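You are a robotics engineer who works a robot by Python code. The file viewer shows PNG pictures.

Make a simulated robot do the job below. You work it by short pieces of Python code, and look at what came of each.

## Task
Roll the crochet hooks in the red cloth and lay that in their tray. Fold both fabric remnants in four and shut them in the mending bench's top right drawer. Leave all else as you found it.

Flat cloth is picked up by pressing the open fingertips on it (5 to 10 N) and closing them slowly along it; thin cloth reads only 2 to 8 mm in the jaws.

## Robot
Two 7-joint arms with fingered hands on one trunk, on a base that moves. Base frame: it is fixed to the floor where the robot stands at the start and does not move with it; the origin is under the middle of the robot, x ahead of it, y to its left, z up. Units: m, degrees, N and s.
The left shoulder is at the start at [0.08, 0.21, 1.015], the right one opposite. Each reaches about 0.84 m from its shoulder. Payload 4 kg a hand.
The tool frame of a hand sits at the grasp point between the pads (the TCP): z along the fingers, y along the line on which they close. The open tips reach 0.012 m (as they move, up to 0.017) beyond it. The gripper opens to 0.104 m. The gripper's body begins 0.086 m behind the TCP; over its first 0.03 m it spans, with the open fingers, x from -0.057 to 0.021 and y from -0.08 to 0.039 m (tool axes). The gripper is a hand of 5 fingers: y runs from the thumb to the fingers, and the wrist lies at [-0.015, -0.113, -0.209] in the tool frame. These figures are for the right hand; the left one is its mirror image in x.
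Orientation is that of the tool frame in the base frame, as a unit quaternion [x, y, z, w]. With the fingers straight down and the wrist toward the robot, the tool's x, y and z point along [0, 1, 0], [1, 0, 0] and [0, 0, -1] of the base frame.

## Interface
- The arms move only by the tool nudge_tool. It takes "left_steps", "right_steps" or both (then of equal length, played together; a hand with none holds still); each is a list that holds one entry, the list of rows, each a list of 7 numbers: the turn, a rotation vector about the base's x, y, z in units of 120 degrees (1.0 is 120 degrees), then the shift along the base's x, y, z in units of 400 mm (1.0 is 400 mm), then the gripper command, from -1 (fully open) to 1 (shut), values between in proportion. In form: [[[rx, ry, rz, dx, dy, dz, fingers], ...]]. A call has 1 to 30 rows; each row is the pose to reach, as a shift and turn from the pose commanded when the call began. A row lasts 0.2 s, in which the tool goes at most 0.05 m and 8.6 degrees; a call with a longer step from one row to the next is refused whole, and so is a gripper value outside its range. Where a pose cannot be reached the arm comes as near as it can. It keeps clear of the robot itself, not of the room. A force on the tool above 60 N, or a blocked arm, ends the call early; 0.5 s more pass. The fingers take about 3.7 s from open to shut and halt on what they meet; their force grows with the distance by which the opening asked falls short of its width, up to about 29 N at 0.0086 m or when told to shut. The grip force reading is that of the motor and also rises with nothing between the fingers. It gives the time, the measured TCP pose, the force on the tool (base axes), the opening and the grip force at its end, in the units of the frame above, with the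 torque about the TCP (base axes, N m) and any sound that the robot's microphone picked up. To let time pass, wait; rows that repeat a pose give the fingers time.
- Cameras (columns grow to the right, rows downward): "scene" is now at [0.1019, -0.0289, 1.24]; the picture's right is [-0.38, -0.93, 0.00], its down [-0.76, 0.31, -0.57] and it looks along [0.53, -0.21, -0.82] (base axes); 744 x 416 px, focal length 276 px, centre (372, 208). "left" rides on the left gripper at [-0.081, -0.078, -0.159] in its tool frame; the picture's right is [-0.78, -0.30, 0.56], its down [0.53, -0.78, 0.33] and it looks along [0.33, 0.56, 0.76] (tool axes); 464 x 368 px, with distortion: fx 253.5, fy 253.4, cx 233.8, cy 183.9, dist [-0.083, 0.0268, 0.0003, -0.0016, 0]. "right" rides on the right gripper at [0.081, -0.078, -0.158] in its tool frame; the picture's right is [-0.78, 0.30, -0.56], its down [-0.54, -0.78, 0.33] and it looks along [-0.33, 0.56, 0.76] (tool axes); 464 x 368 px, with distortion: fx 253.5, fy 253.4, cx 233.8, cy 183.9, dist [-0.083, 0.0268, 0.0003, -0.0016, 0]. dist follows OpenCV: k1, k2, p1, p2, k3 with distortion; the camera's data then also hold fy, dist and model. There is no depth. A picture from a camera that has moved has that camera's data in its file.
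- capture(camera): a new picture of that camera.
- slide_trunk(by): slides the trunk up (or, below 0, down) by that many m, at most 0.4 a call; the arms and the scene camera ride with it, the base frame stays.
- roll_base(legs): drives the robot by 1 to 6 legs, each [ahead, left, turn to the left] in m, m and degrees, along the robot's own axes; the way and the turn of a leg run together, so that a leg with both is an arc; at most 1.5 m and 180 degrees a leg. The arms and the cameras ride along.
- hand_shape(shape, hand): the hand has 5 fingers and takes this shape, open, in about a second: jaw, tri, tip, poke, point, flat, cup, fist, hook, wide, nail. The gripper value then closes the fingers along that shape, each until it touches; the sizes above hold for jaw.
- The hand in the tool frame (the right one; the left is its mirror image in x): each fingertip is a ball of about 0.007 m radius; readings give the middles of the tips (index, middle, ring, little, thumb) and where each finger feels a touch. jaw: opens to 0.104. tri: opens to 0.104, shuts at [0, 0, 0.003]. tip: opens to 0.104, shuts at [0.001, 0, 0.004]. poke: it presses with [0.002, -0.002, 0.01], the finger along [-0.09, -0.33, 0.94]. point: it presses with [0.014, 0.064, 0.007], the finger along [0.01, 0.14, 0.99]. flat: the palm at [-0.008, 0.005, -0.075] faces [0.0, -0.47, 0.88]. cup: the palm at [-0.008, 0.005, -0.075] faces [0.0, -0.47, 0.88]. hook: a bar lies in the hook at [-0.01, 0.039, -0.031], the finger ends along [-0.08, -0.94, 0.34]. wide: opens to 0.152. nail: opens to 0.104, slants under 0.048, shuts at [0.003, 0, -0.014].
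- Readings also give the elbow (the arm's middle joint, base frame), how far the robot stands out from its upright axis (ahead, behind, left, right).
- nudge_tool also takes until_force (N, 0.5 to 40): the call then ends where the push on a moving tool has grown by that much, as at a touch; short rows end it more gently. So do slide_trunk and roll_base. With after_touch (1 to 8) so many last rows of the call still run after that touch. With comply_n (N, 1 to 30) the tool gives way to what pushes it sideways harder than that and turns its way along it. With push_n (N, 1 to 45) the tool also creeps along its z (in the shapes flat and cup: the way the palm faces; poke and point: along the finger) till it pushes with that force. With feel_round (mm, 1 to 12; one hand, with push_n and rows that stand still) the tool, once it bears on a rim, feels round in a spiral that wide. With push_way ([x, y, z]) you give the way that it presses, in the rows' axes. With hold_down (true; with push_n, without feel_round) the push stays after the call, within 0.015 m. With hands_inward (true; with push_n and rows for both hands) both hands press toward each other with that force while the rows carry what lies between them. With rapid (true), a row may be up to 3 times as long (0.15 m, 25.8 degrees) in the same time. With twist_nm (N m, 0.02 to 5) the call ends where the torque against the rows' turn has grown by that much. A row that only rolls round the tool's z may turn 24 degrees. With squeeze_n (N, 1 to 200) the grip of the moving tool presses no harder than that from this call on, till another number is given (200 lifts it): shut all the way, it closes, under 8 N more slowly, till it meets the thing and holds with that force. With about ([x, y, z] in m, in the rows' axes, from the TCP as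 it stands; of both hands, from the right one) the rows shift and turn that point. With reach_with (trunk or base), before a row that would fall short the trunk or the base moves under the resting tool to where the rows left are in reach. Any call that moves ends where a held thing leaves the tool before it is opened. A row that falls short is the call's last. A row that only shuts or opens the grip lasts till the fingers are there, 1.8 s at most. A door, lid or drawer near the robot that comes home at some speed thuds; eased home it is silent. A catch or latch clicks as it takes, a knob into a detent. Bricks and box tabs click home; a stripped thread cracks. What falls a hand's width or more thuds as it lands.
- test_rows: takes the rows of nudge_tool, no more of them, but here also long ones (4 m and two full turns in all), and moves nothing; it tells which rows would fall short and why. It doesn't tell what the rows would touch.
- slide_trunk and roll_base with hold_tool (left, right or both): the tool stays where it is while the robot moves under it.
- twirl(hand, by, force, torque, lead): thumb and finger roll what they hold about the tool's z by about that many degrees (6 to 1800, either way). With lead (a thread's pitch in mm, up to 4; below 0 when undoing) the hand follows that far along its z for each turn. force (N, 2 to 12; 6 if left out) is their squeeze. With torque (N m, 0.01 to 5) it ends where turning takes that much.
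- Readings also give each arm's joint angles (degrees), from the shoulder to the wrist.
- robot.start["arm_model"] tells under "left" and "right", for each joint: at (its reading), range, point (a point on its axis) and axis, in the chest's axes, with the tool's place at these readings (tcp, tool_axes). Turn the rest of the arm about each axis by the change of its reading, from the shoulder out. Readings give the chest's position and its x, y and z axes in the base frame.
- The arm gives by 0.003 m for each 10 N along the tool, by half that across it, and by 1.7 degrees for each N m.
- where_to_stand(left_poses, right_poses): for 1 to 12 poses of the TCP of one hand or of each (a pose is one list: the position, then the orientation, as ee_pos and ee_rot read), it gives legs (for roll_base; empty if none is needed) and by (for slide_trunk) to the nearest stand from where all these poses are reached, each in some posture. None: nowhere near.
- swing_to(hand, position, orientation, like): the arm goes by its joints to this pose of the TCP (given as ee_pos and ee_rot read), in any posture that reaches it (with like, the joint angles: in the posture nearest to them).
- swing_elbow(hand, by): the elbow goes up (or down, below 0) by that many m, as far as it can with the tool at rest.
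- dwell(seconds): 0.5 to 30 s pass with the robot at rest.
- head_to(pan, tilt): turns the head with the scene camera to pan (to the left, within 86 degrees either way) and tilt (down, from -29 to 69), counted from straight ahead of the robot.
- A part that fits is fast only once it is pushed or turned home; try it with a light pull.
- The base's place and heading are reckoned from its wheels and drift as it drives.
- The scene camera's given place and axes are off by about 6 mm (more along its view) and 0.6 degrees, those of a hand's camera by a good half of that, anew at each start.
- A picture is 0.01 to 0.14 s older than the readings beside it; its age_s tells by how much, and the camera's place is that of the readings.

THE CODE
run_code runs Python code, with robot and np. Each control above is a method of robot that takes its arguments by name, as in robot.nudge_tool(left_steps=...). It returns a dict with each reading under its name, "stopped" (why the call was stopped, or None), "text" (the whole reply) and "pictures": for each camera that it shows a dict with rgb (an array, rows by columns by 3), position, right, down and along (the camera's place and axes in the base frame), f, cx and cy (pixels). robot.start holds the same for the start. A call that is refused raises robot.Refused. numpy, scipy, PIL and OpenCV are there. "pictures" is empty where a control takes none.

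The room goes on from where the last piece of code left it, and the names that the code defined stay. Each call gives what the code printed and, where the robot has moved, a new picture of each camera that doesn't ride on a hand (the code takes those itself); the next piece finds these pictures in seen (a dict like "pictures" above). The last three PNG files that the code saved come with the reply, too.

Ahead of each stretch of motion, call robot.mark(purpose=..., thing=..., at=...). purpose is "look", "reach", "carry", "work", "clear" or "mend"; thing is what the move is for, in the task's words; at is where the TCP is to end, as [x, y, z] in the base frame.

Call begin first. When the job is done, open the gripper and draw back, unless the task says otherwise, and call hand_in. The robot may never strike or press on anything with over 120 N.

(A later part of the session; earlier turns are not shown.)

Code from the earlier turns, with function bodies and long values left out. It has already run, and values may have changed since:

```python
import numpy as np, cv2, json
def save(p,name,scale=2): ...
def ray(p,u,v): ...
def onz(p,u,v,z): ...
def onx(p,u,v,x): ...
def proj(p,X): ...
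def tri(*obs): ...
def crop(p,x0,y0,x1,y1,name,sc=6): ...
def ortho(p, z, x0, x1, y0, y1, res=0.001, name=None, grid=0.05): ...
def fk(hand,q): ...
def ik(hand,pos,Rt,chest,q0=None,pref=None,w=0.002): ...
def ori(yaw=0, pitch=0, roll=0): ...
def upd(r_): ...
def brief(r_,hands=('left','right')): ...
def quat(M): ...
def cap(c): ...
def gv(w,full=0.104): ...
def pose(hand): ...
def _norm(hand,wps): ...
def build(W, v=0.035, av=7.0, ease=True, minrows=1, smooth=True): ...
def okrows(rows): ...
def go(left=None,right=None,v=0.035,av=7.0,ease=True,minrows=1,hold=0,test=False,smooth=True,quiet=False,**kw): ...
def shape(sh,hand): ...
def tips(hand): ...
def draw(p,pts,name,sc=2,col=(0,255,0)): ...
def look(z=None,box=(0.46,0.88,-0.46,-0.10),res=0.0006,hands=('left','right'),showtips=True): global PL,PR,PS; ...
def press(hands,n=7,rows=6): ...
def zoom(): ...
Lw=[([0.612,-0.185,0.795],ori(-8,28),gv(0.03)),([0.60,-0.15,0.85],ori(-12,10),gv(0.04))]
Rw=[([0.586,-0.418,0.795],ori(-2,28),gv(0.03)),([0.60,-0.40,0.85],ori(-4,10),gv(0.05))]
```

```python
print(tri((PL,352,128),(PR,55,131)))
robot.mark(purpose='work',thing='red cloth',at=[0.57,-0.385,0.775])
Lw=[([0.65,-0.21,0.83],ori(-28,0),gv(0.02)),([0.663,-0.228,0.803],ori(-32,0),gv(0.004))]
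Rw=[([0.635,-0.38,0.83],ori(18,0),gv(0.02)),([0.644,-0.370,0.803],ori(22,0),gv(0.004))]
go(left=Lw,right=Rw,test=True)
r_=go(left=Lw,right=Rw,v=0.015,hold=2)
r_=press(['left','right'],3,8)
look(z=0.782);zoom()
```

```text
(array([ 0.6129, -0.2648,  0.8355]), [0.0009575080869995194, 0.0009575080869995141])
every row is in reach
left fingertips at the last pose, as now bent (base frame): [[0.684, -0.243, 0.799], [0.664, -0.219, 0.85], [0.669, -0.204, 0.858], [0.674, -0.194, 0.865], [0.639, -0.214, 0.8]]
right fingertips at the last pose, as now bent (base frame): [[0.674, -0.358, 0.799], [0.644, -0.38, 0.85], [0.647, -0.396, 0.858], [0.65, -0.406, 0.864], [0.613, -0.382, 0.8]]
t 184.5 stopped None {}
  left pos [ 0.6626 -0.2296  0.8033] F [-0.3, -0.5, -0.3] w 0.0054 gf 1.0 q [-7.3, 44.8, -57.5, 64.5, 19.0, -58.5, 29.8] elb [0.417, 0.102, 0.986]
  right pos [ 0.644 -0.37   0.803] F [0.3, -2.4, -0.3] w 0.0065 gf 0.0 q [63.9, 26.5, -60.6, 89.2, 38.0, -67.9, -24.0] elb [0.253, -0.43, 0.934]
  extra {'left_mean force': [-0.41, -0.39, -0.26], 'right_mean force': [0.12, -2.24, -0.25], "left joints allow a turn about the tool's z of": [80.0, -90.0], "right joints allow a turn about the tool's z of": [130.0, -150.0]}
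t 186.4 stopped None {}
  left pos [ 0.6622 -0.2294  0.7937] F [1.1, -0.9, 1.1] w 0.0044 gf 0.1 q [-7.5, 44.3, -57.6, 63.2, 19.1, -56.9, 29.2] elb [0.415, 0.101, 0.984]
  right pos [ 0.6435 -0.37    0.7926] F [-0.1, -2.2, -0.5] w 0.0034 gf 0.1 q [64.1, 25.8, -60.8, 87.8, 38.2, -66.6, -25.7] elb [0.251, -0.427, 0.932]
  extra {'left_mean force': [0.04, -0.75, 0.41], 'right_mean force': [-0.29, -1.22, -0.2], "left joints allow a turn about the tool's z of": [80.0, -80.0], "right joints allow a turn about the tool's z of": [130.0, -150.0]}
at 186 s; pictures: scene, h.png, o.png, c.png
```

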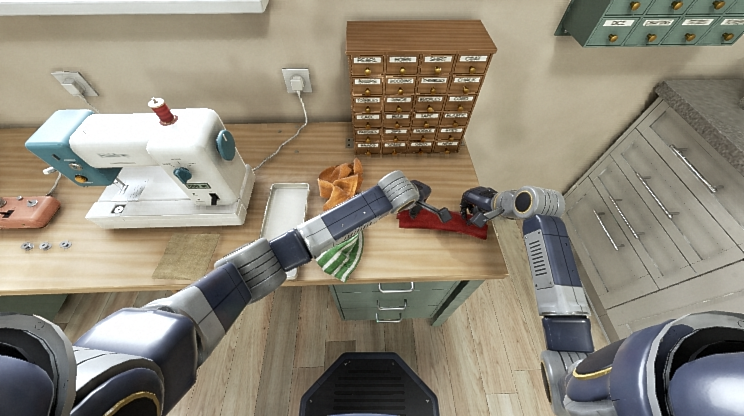

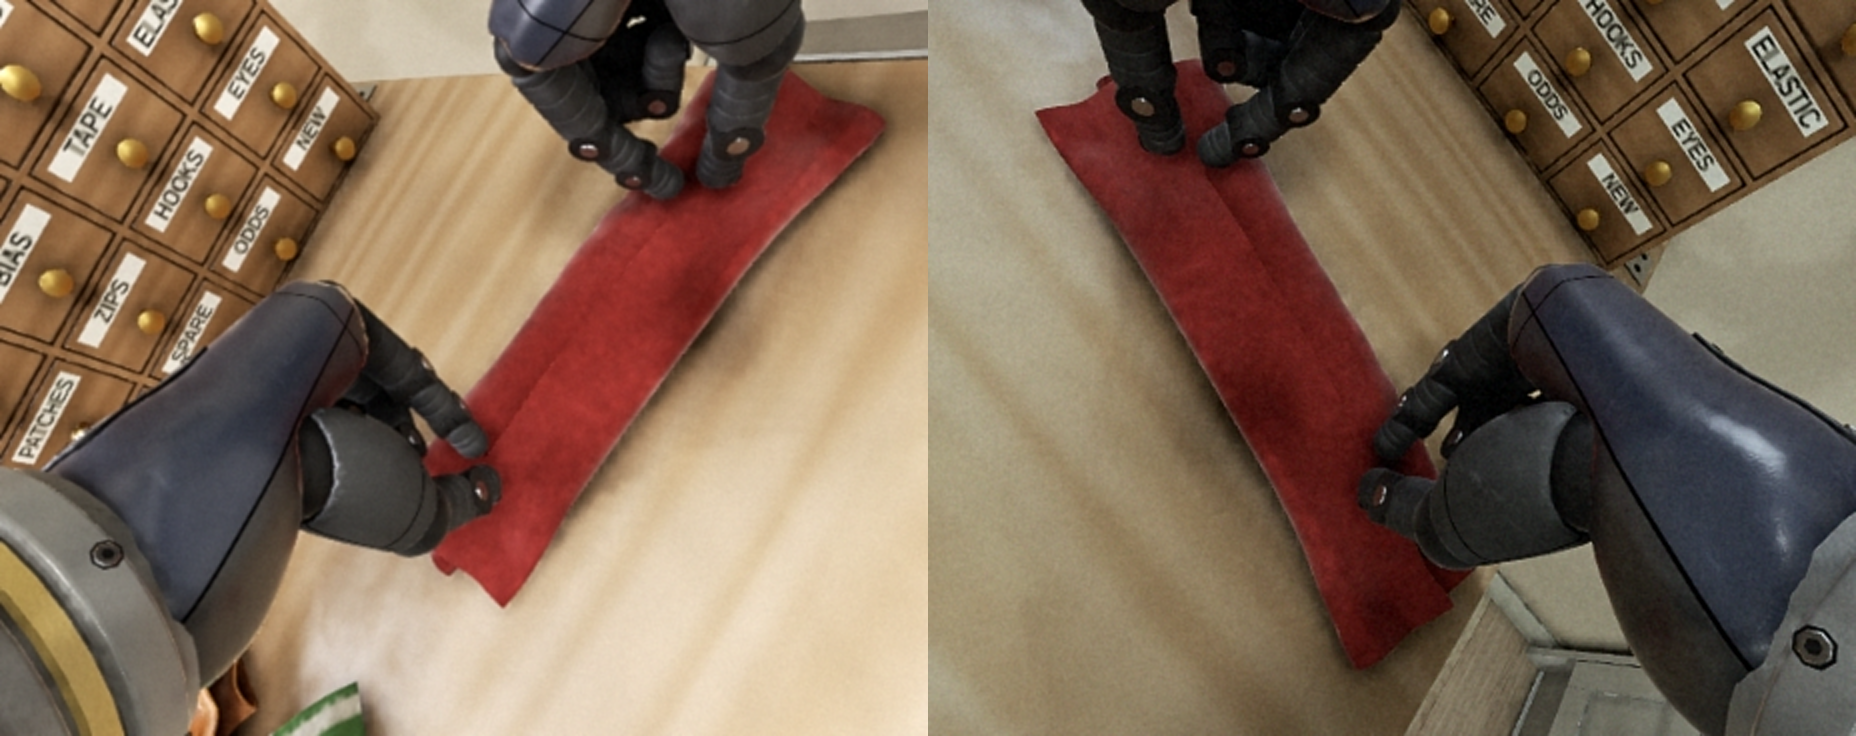

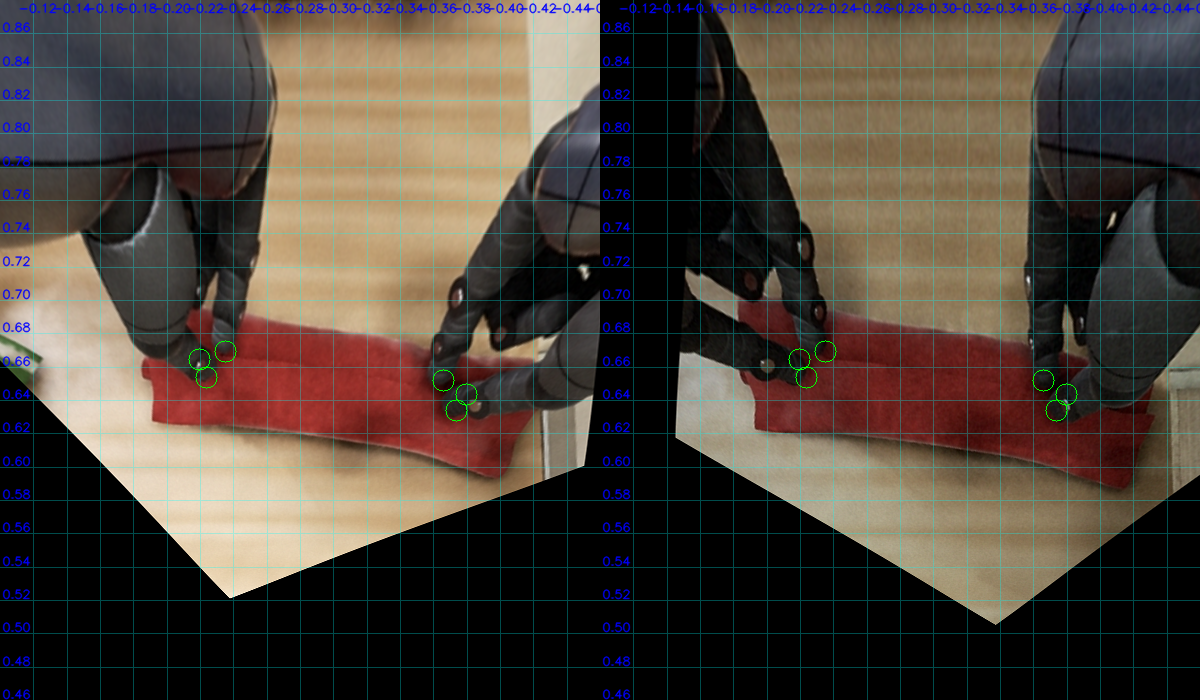

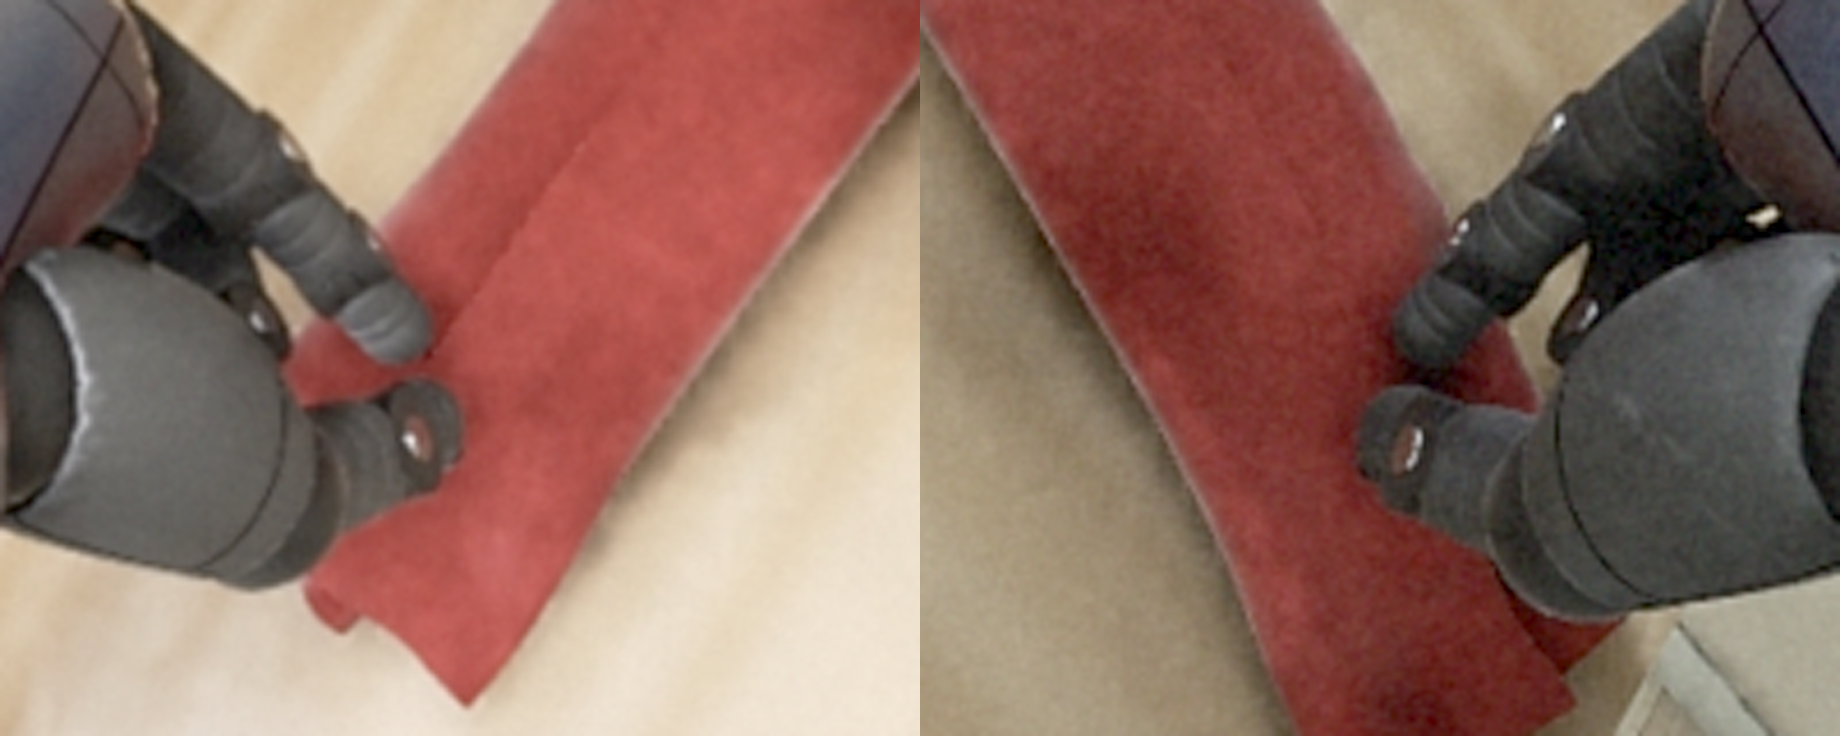

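```python
d=np.array([-0.993,0.12,0])
pl=np.array([0.6622,-0.2294,0.7900]); pr=np.array([0.6435,-0.370,0.7895])
r_=go(left=[(pl,None),(pl+d*0.022+[0,0,-0.001],None)],right=[(pr,None),(pr+d*0.022+[0,0,-0.001],None)],v=0.004,hold=2)
look(z=0.78);zoom()
```

```text
t 188.7 stopped None {}
  left pos [ 0.6405 -0.2266  0.7884] F [-0.4, -0.3, 1.1] w 0.0044 gf 0.1 q [-6.0, 40.8, -58.5, 67.9, 15.9, -58.6, 30.8] elb [0.401, 0.108, 0.973]
  right pos [ 0.622  -0.3676  0.7883] F [0.9, 0.0, -0.3] w 0.0034 gf 0.0 q [69.1, 20.6, -62.0, 91.7, 35.8, -68.5, -28.8] elb [0.232, -0.406, 0.923]
  extra {'left_mean force': [-0.34, -0.37, 0.79], 'right_mean force': [0.98, -0.05, -0.2], "left joints allow a turn about the tool's z of": [90.0, -90.0], "right joints allow a turn about the tool's z of": [130.0, -160.0]}
at 189 s; pictures: scene, h.png, o.png, c.png
```

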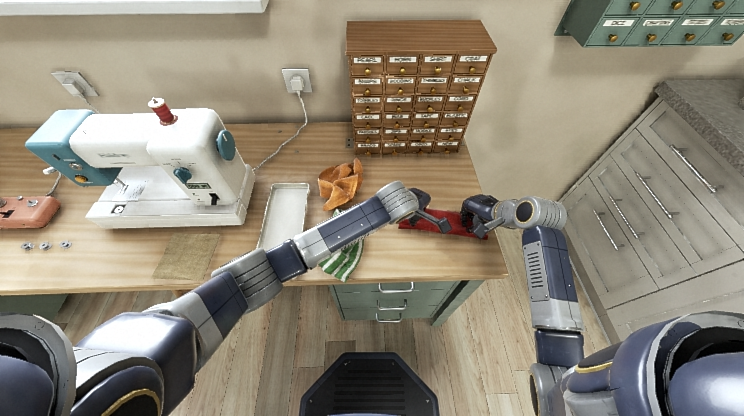

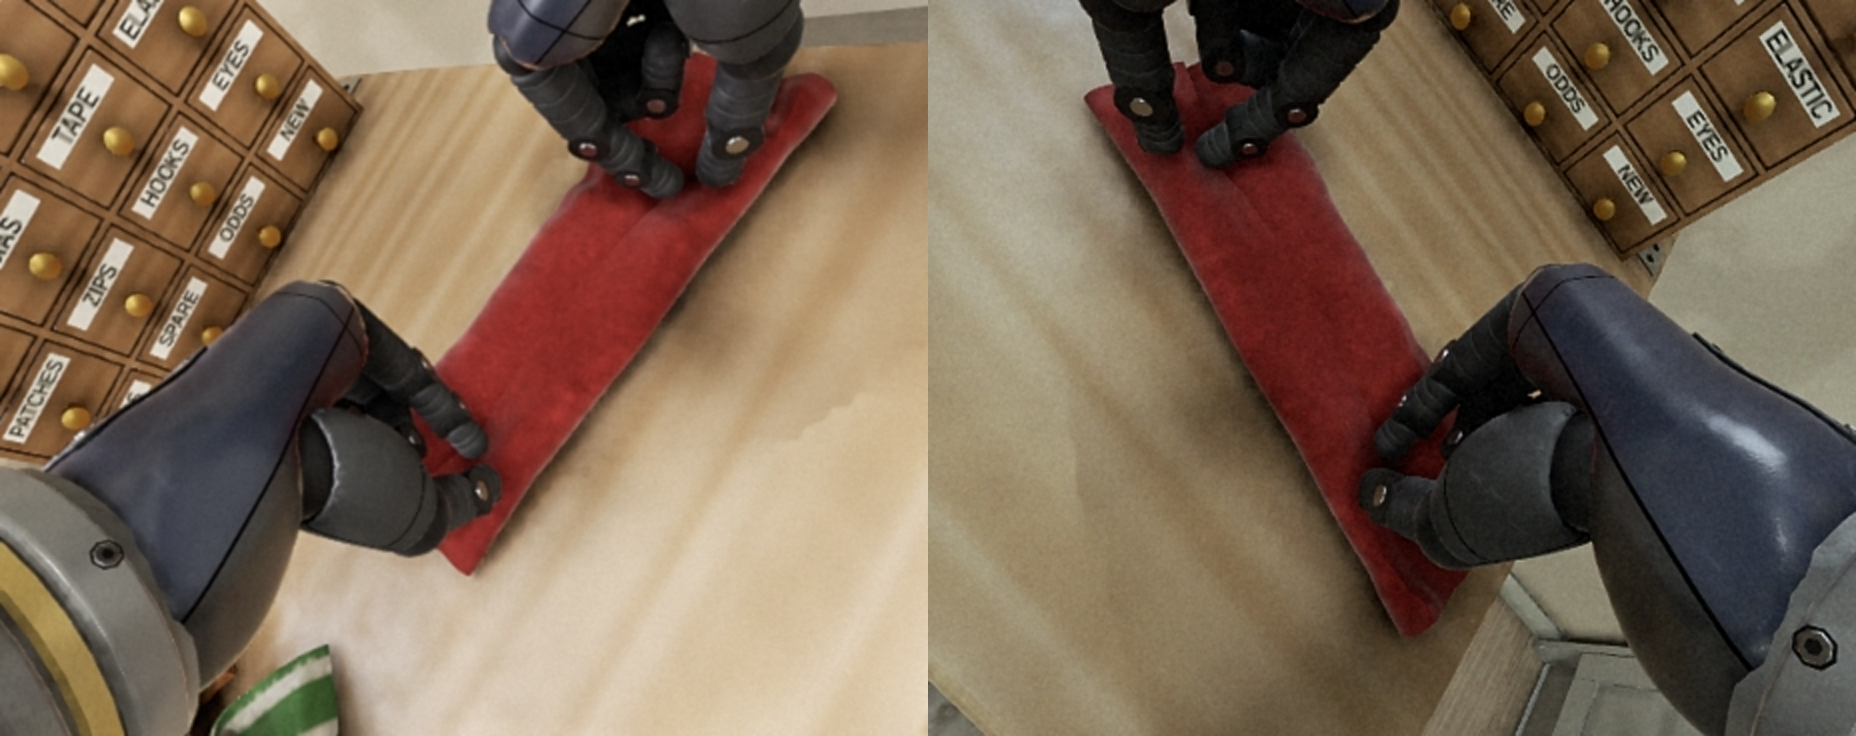

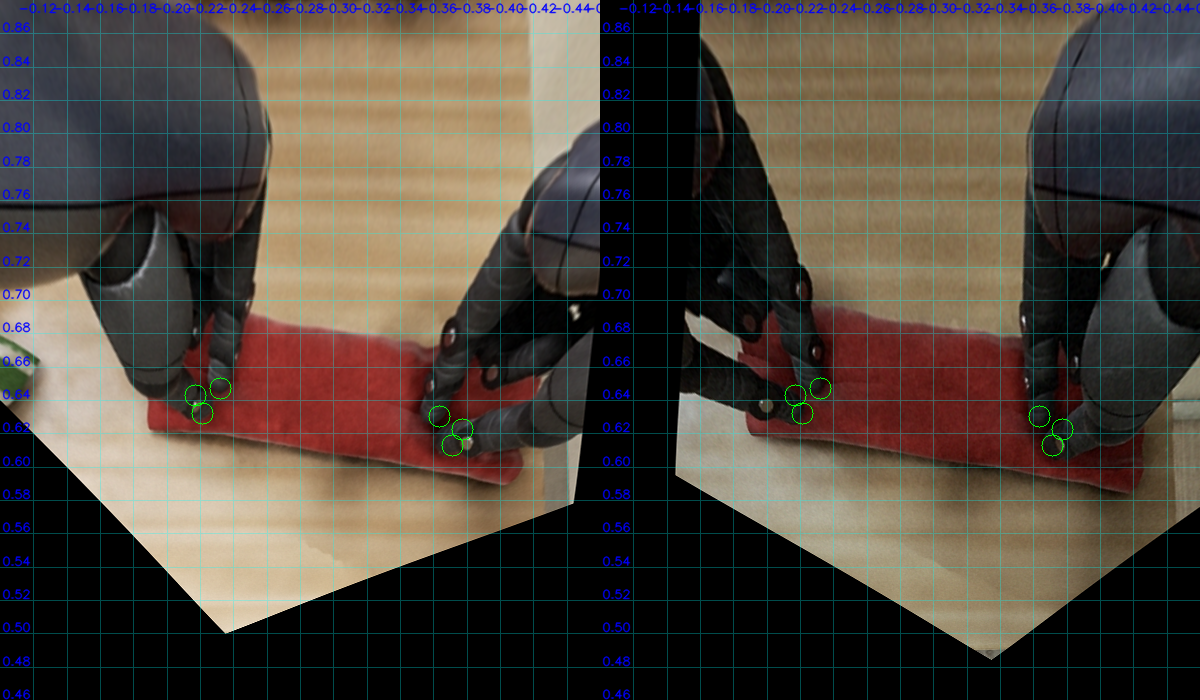

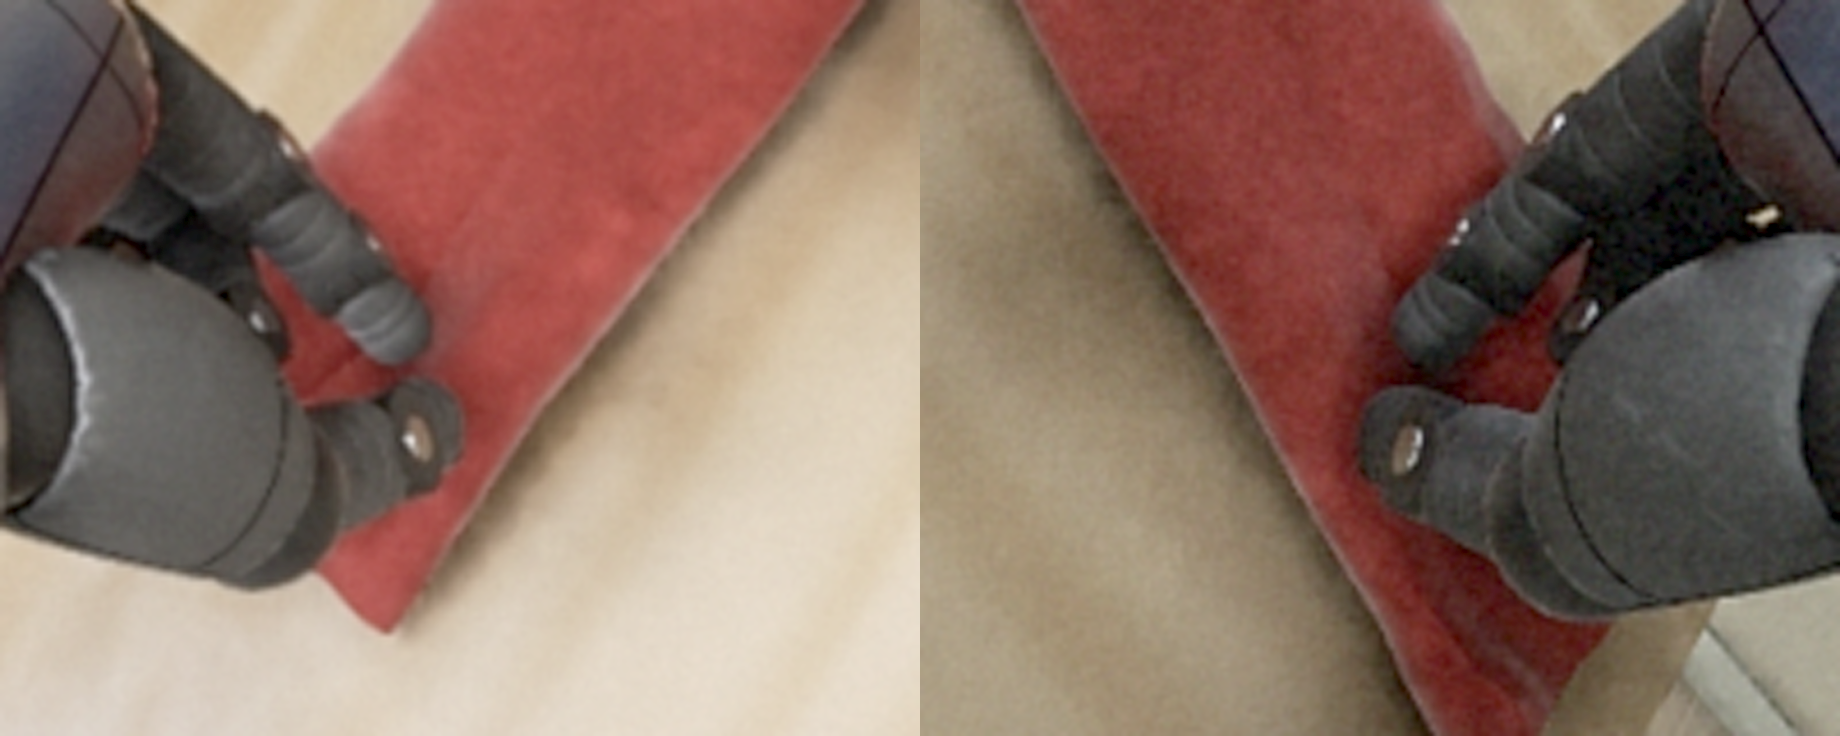

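```python
pl=pose('left')[0];pr=pose('right')[0]
def path(p,L): return [(np.r_[(p+d*s_)[:2],z_],None) for s_,z_ in L]
r_=go(left=path(pl,[(0.010,0.7845),(0.020,0.777),(0.028,0.7735)]),right=path(pr,[(0.012,0.7845),(0.023,0.777),(0.030,0.7735)]),v=0.004,hold=2)
look(z=0.768);zoom()
```

```text
t 191.4 stopped None {}
  left pos [ 0.6123 -0.2229  0.7738] F [0.5, 0.3, 1.0] w 0.0044 gf 0.0 q [-4.3, 35.7, -60.1, 72.3, 11.4, -59.1, 32.8] elb [0.38, 0.116, 0.957]
  right pos [ 0.5924 -0.3638  0.7741] F [-0.3, -1.3, -0.6] w 0.0034 gf 0.2 q [77.2, 11.2, -63.2, 95.6, 31.6, -70.3, -36.5] elb [0.207, -0.362, 0.911]
  extra {'left_mean force': [0.37, 0.35, 0.83], 'right_mean force': [-0.17, -1.28, -0.66], "left joints allow a turn about the tool's z of": [100.0, -100.0], "right joints allow a turn about the tool's z of": [120.0, -170.0]}
at 191 s; pictures: scene, h.png, o.png, c.png
```

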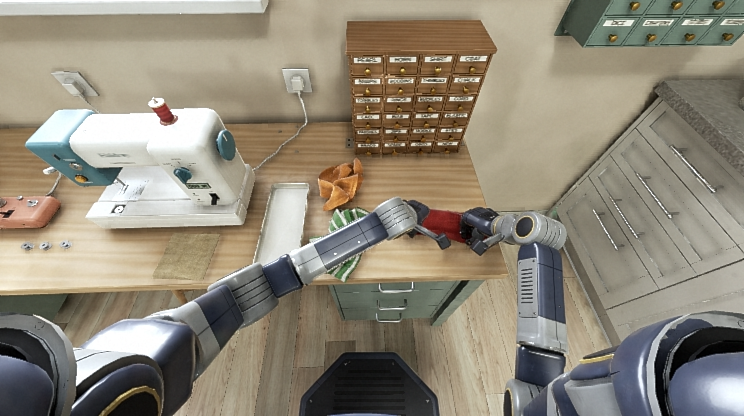

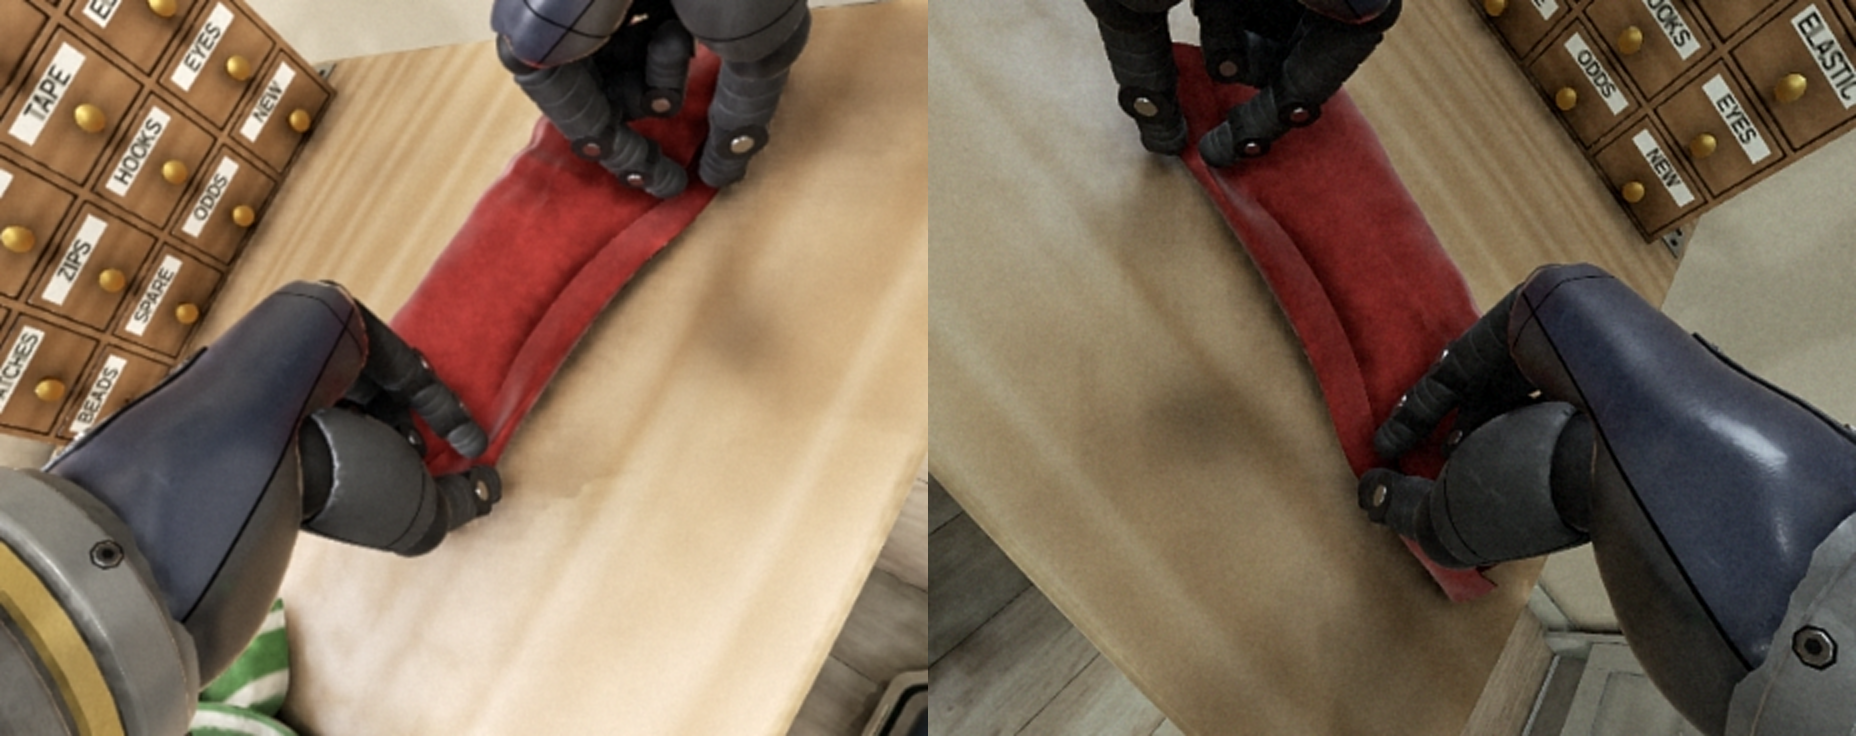

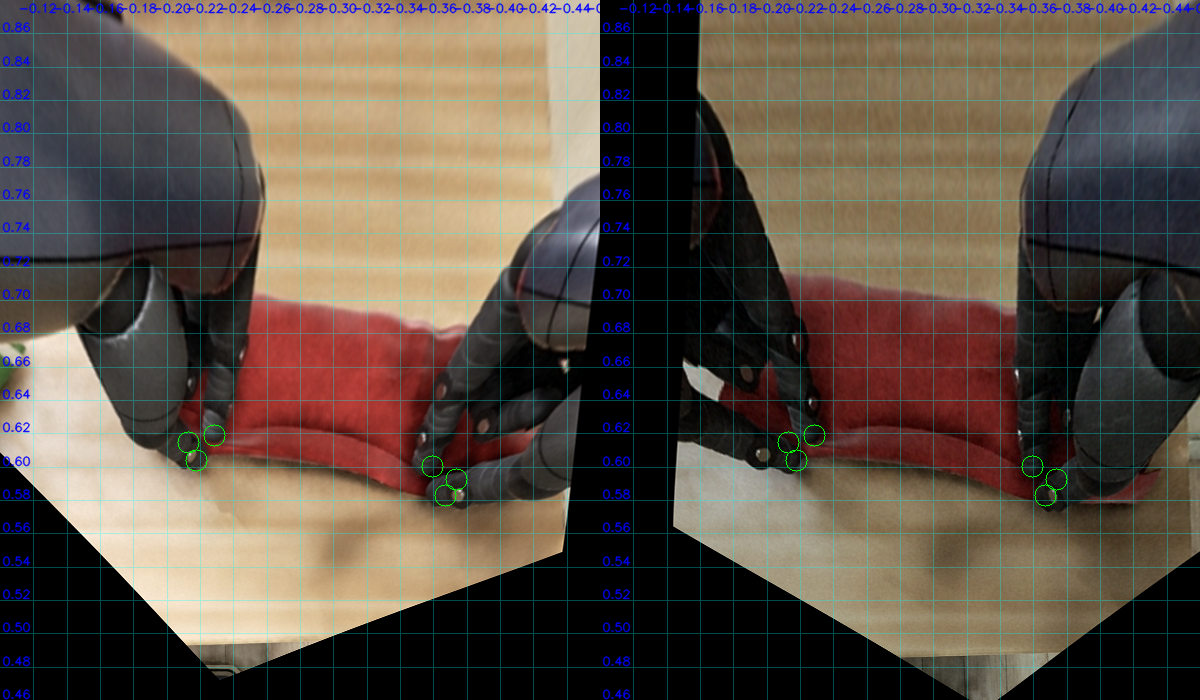

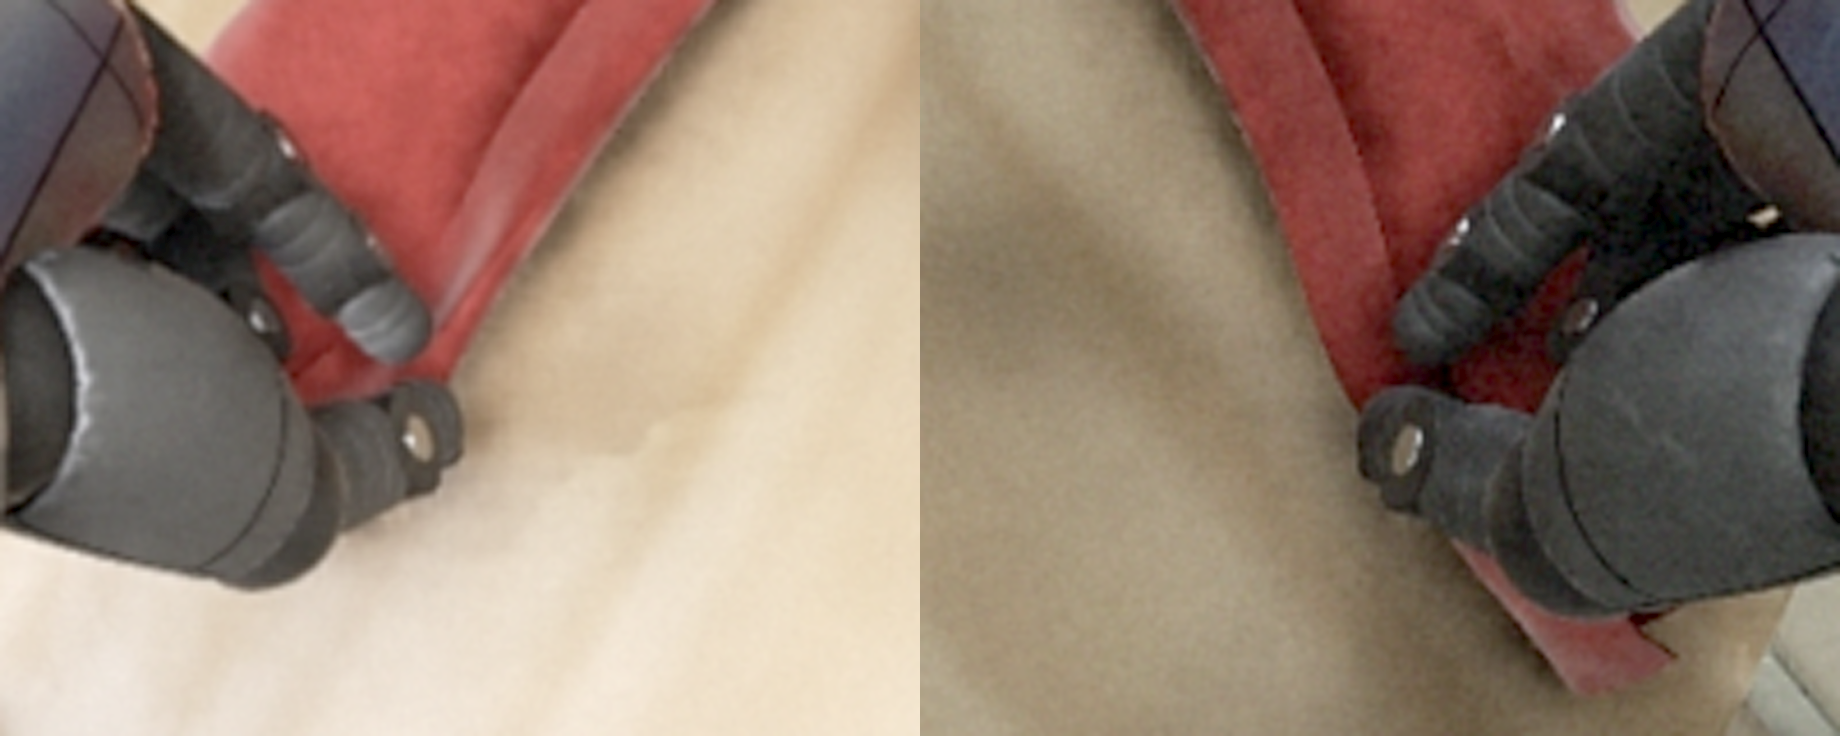

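```python
pl=pose('left')[0];pr=pose('right')[0]
r_=go(left=path(pl,[(0.010,0.773),(0.040,0.773)]),right=path(pr,[(0.010,0.773),(0.040,0.773)]),v=0.005,hold=1)
look(z=0.765);zoom()
```

```text
t 193.9 stopped None {}
  left pos [ 0.5731 -0.2182  0.7737] F [0.0, 0.3, -0.2] w 0.0044 gf 0.0 q [-1.1, 30.2, -63.3, 80.2, 6.4, -62.6, 35.2] elb [0.356, 0.126, 0.943]
  right pos [ 0.5524 -0.3587  0.7732] F [-0.5, -3.1, -1.2] w 0.0034 gf 0.1 q [85.4, -3.5, -58.8, 102.6, 25.0, -76.6, -50.1] elb [0.194, -0.282, 0.908]
  extra {"left joints allow a turn about the tool's z of": [120.0, -120.0], "right joints allow a turn about the tool's z of": [100.0, -180.0]}
at 194 s; pictures: scene, h.png, o.png, c.png
```

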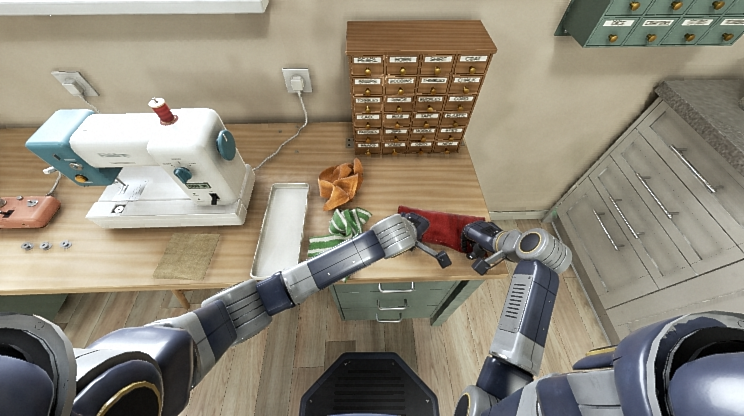

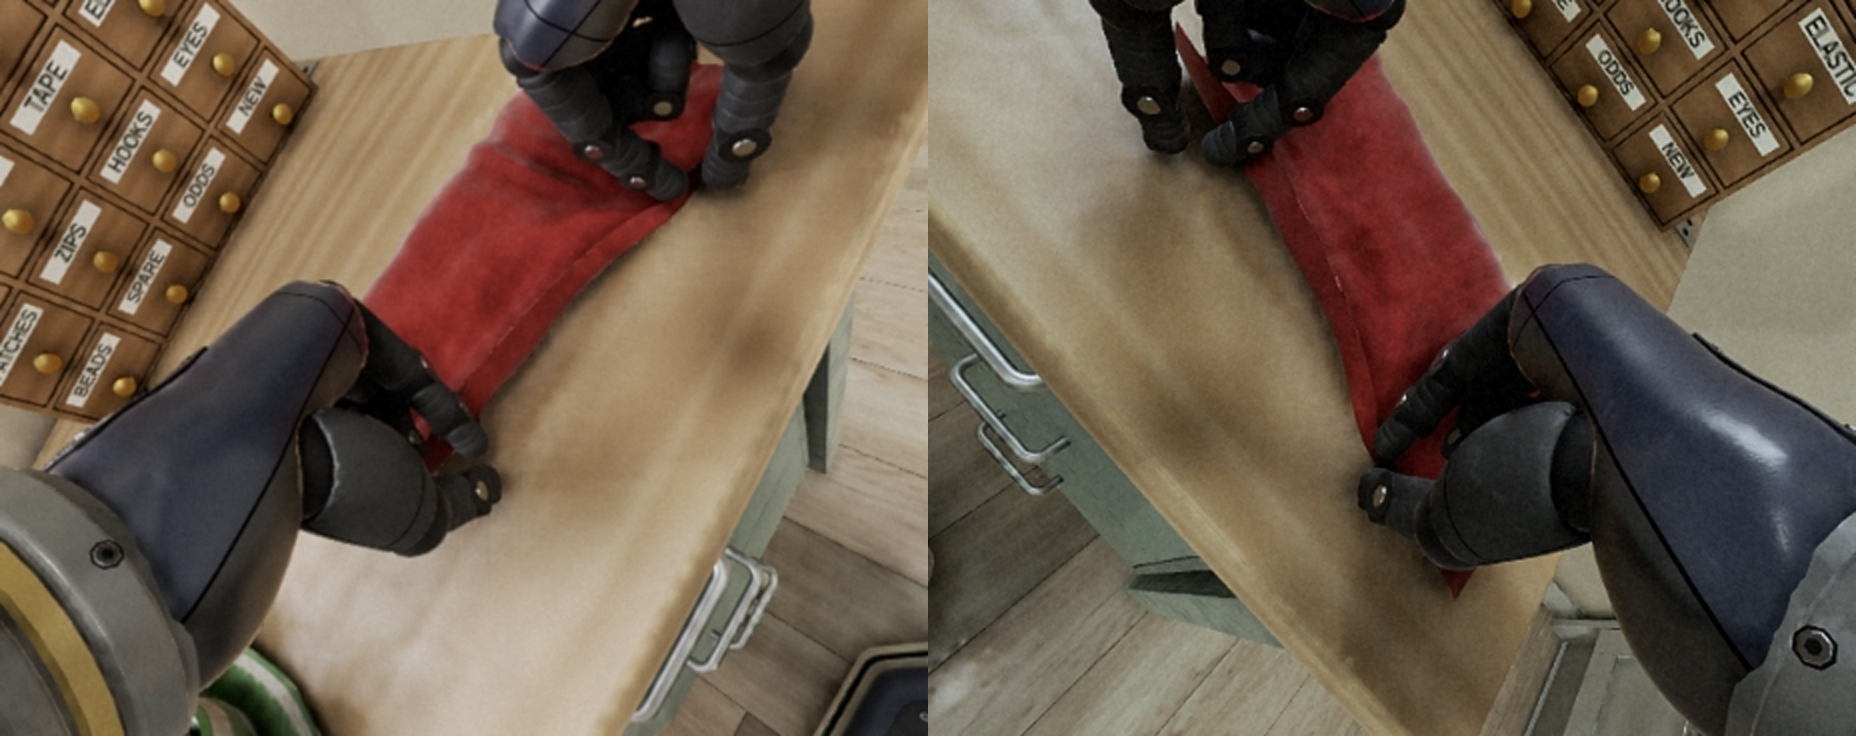

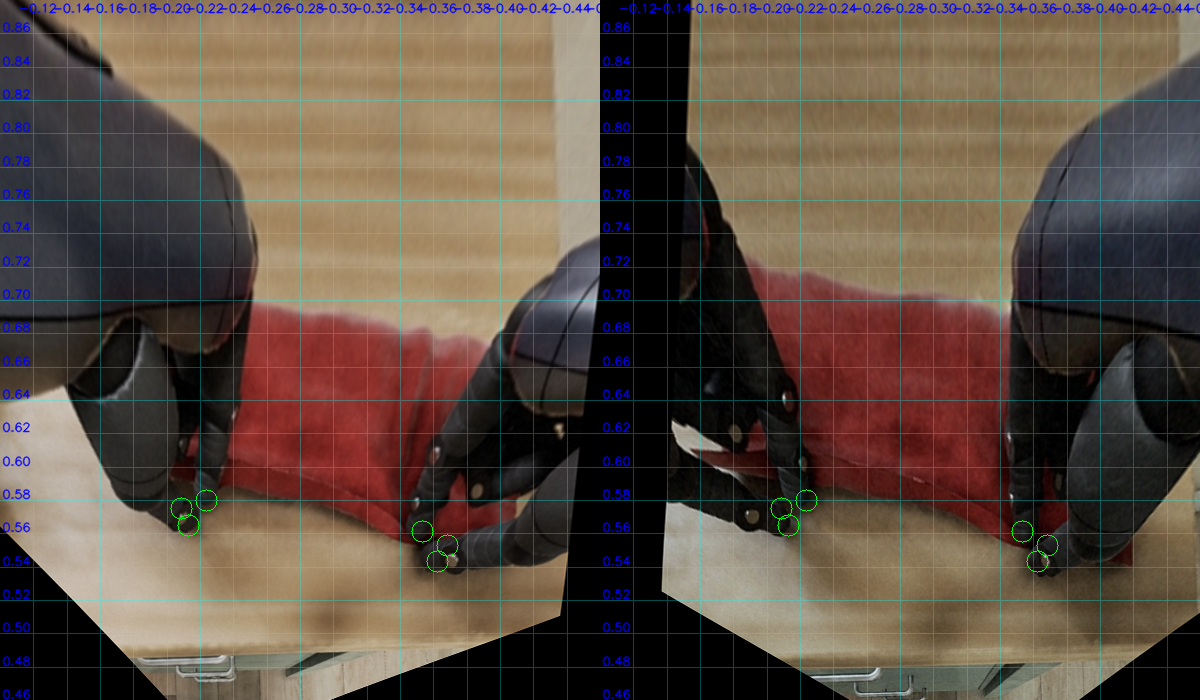

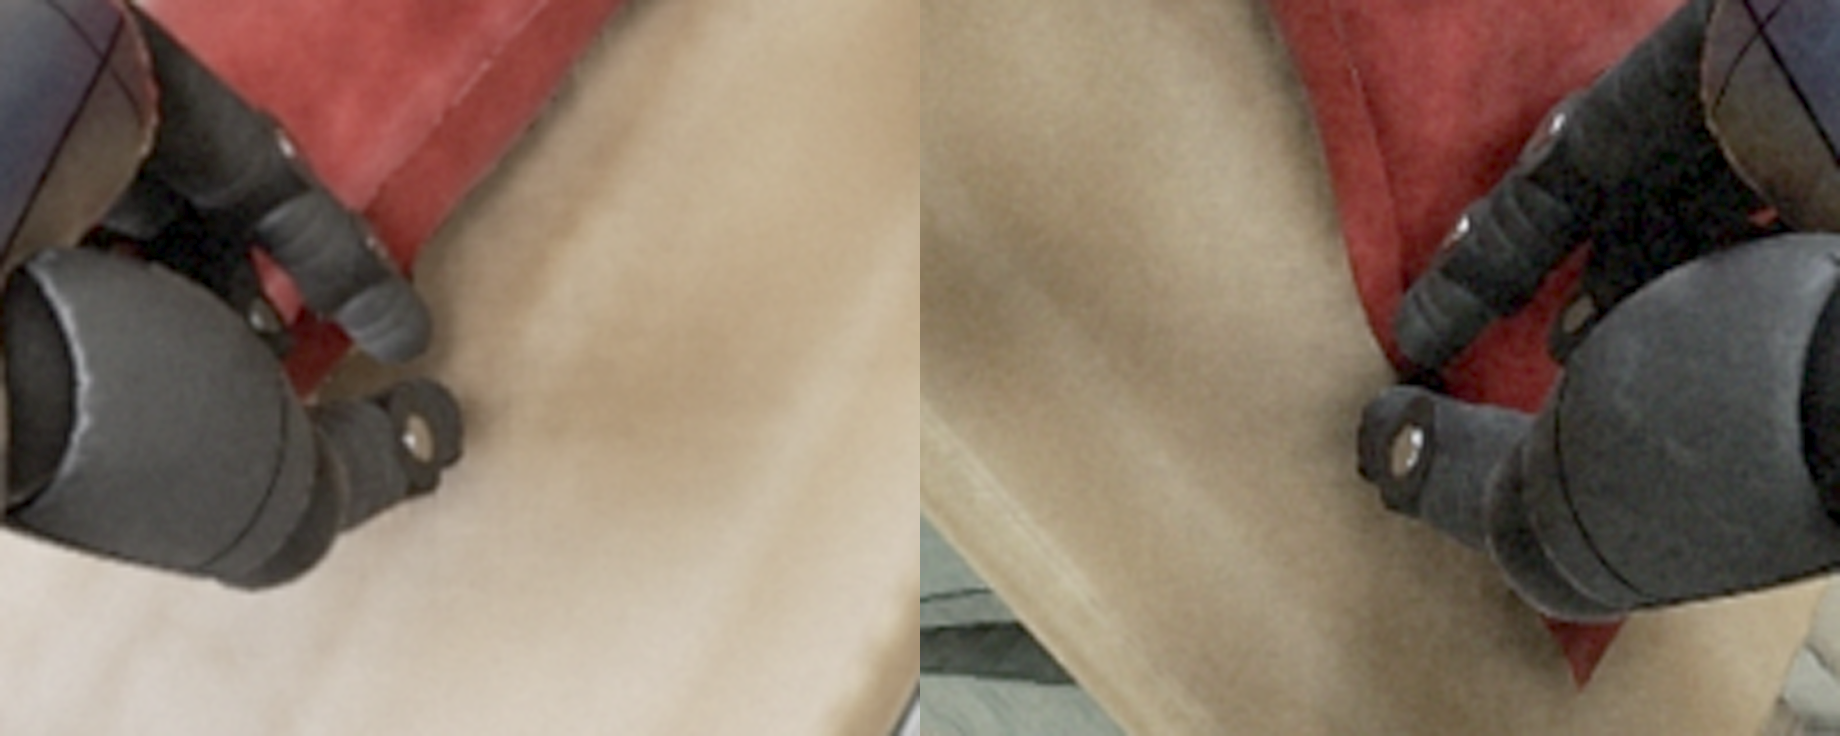

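```python
robot.mark(purpose='reach',thing='roll of crochet hooks',at=[0.65,-0.297,0.78])
Lw=[([0.565,-0.21,0.805],None),([0.53,-0.02,0.89],ori(-15),gv(0.03)),([0.46,0.30,0.95],ori(0),gv(0.05))]
Rw=[([0.545,-0.358,0.805],None),([0.59,-0.33,0.835],ori(5),gv(0.03)),([0.645,-0.295,0.83],ori(-7),gv(0.07))]
r_=go(left=Lw,right=Rw,v=[0.012,0.04,0.04])
shape('jaw','right')
look(z=0.775,hands=('right',),box=(0.5,0.8,-0.46,-0.14),res=0.0005)
```

```text
t 198.9 stopped None {}
  left pos [0.4601 0.2997 0.9493] F [1.1, -0.1, 0.9] w 0.049 gf 0.1 q [77.8, 18.3, -23.5, 123.7, 39.3, -110.3, -30.0] elb [0.221, 0.187, 0.916]
  right pos [ 0.6449 -0.2942  0.8301] F [-1.0, -1.3, -0.5] w 0.0734 gf 0.1 q [48.9, 23.2, -64.8, 99.4, 4.8, -75.5, 27.8] elb [0.272, -0.404, 0.928]
  extra {"left joints allow a turn about the tool's z of": [200.0, -70.0], "right joints allow a turn about the tool's z of": [70.0, -200.0]}
at 200 s; pictures: scene, h.png, o.png
```

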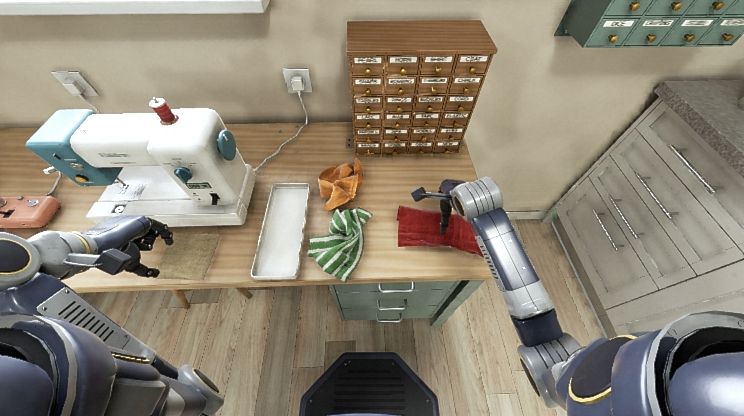

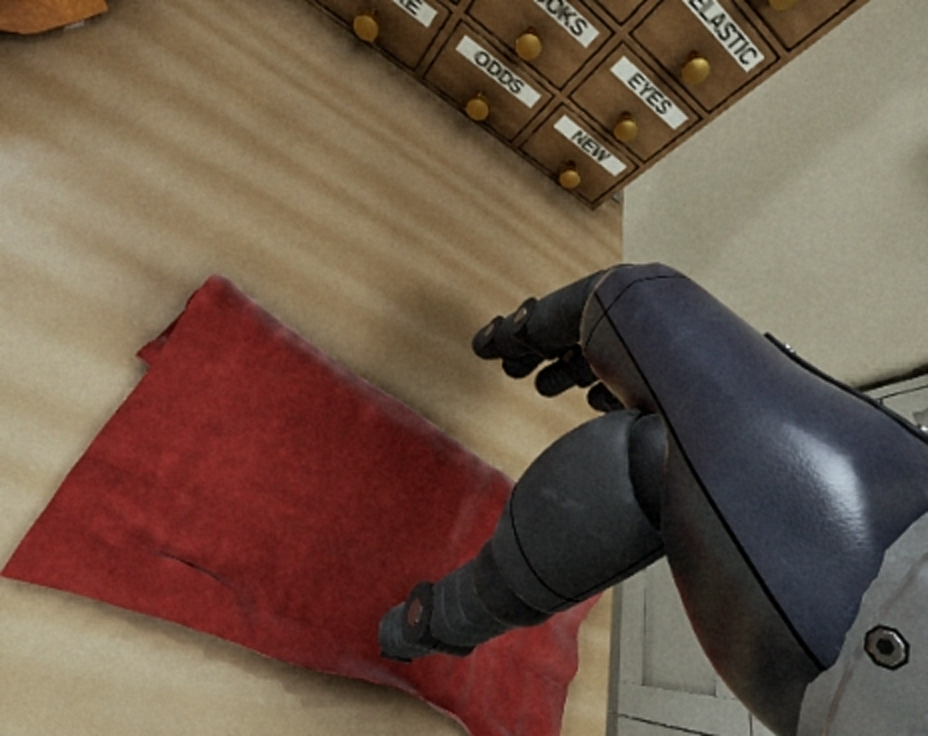

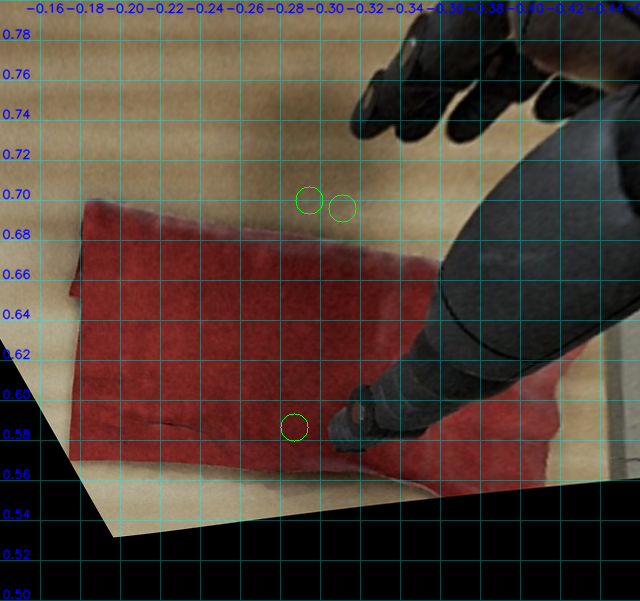

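```python
r_=go(right=[([0.652,-0.289,0.80],ori(-8,0),gv(0.072)),([0.652,-0.289,0.7745],None,gv(0.072))],v=[0.012,0.008],hold=2)
robot.mark(purpose='carry',thing='roll of crochet hooks',at=[0.63,0.135,0.78])
r_=go(right=[(None,None,1.0)],minrows=6,ease=False,hold=3,squeeze_n=12); print(r_['right_fingertips'])
look(z=0.775,hands=('right',),box=(0.5,0.8,-0.46,-0.14),res=0.0005)
```

```text
t 202.3 stopped None {}
  right pos [ 0.652  -0.2889  0.774 ] F [-0.1, -0.4, 0.0] w 0.0724 gf 0.1 q [49.4, 19.5, -67.3, 90.9, 0.1, -65.3, 30.2] elb [0.26, -0.392, 0.921]
  extra {'left_mean force': [1.14, -0.05, 0.85], 'right_mean force': [0.08, -0.25, -0.38], "right joints allow a turn about the tool's z of": [150.0, -190.0]}
t 204.7 stopped None {}
  right pos [ 0.6519 -0.2888  0.7749] F [0.1, -1.0, 2.2] w 0.0377 gf 11.9 q [49.3, 19.6, -67.2, 91.0, 0.2, -65.6, 30.2] elb [0.26, -0.392, 0.922]
  extra {'left_mean force': [1.15, -0.07, 0.84], 'right_mean force': [0.24, -0.63, 0.88], 'right_touch': [[0.0026, 0.0215, 0.0043], [-0.0106, 0.022, 0.0045], [-0.0286, 0.0216, 0.0017], None, [-0.0006, -0.0177, 0.0034]], "right joints allow a turn about the tool's z of": [150.0, -190.0]}
[[0.0065, 0.0266, 0.0035], [-0.0115, 0.0286, 0.0047], [-0.0276, 0.0271, 0.0002], [-0.0424, 0.0231, -0.0118], [0.0009, -0.0256, 0.0029]]
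at 205 s; pictures: scene, h.png, o.png
```

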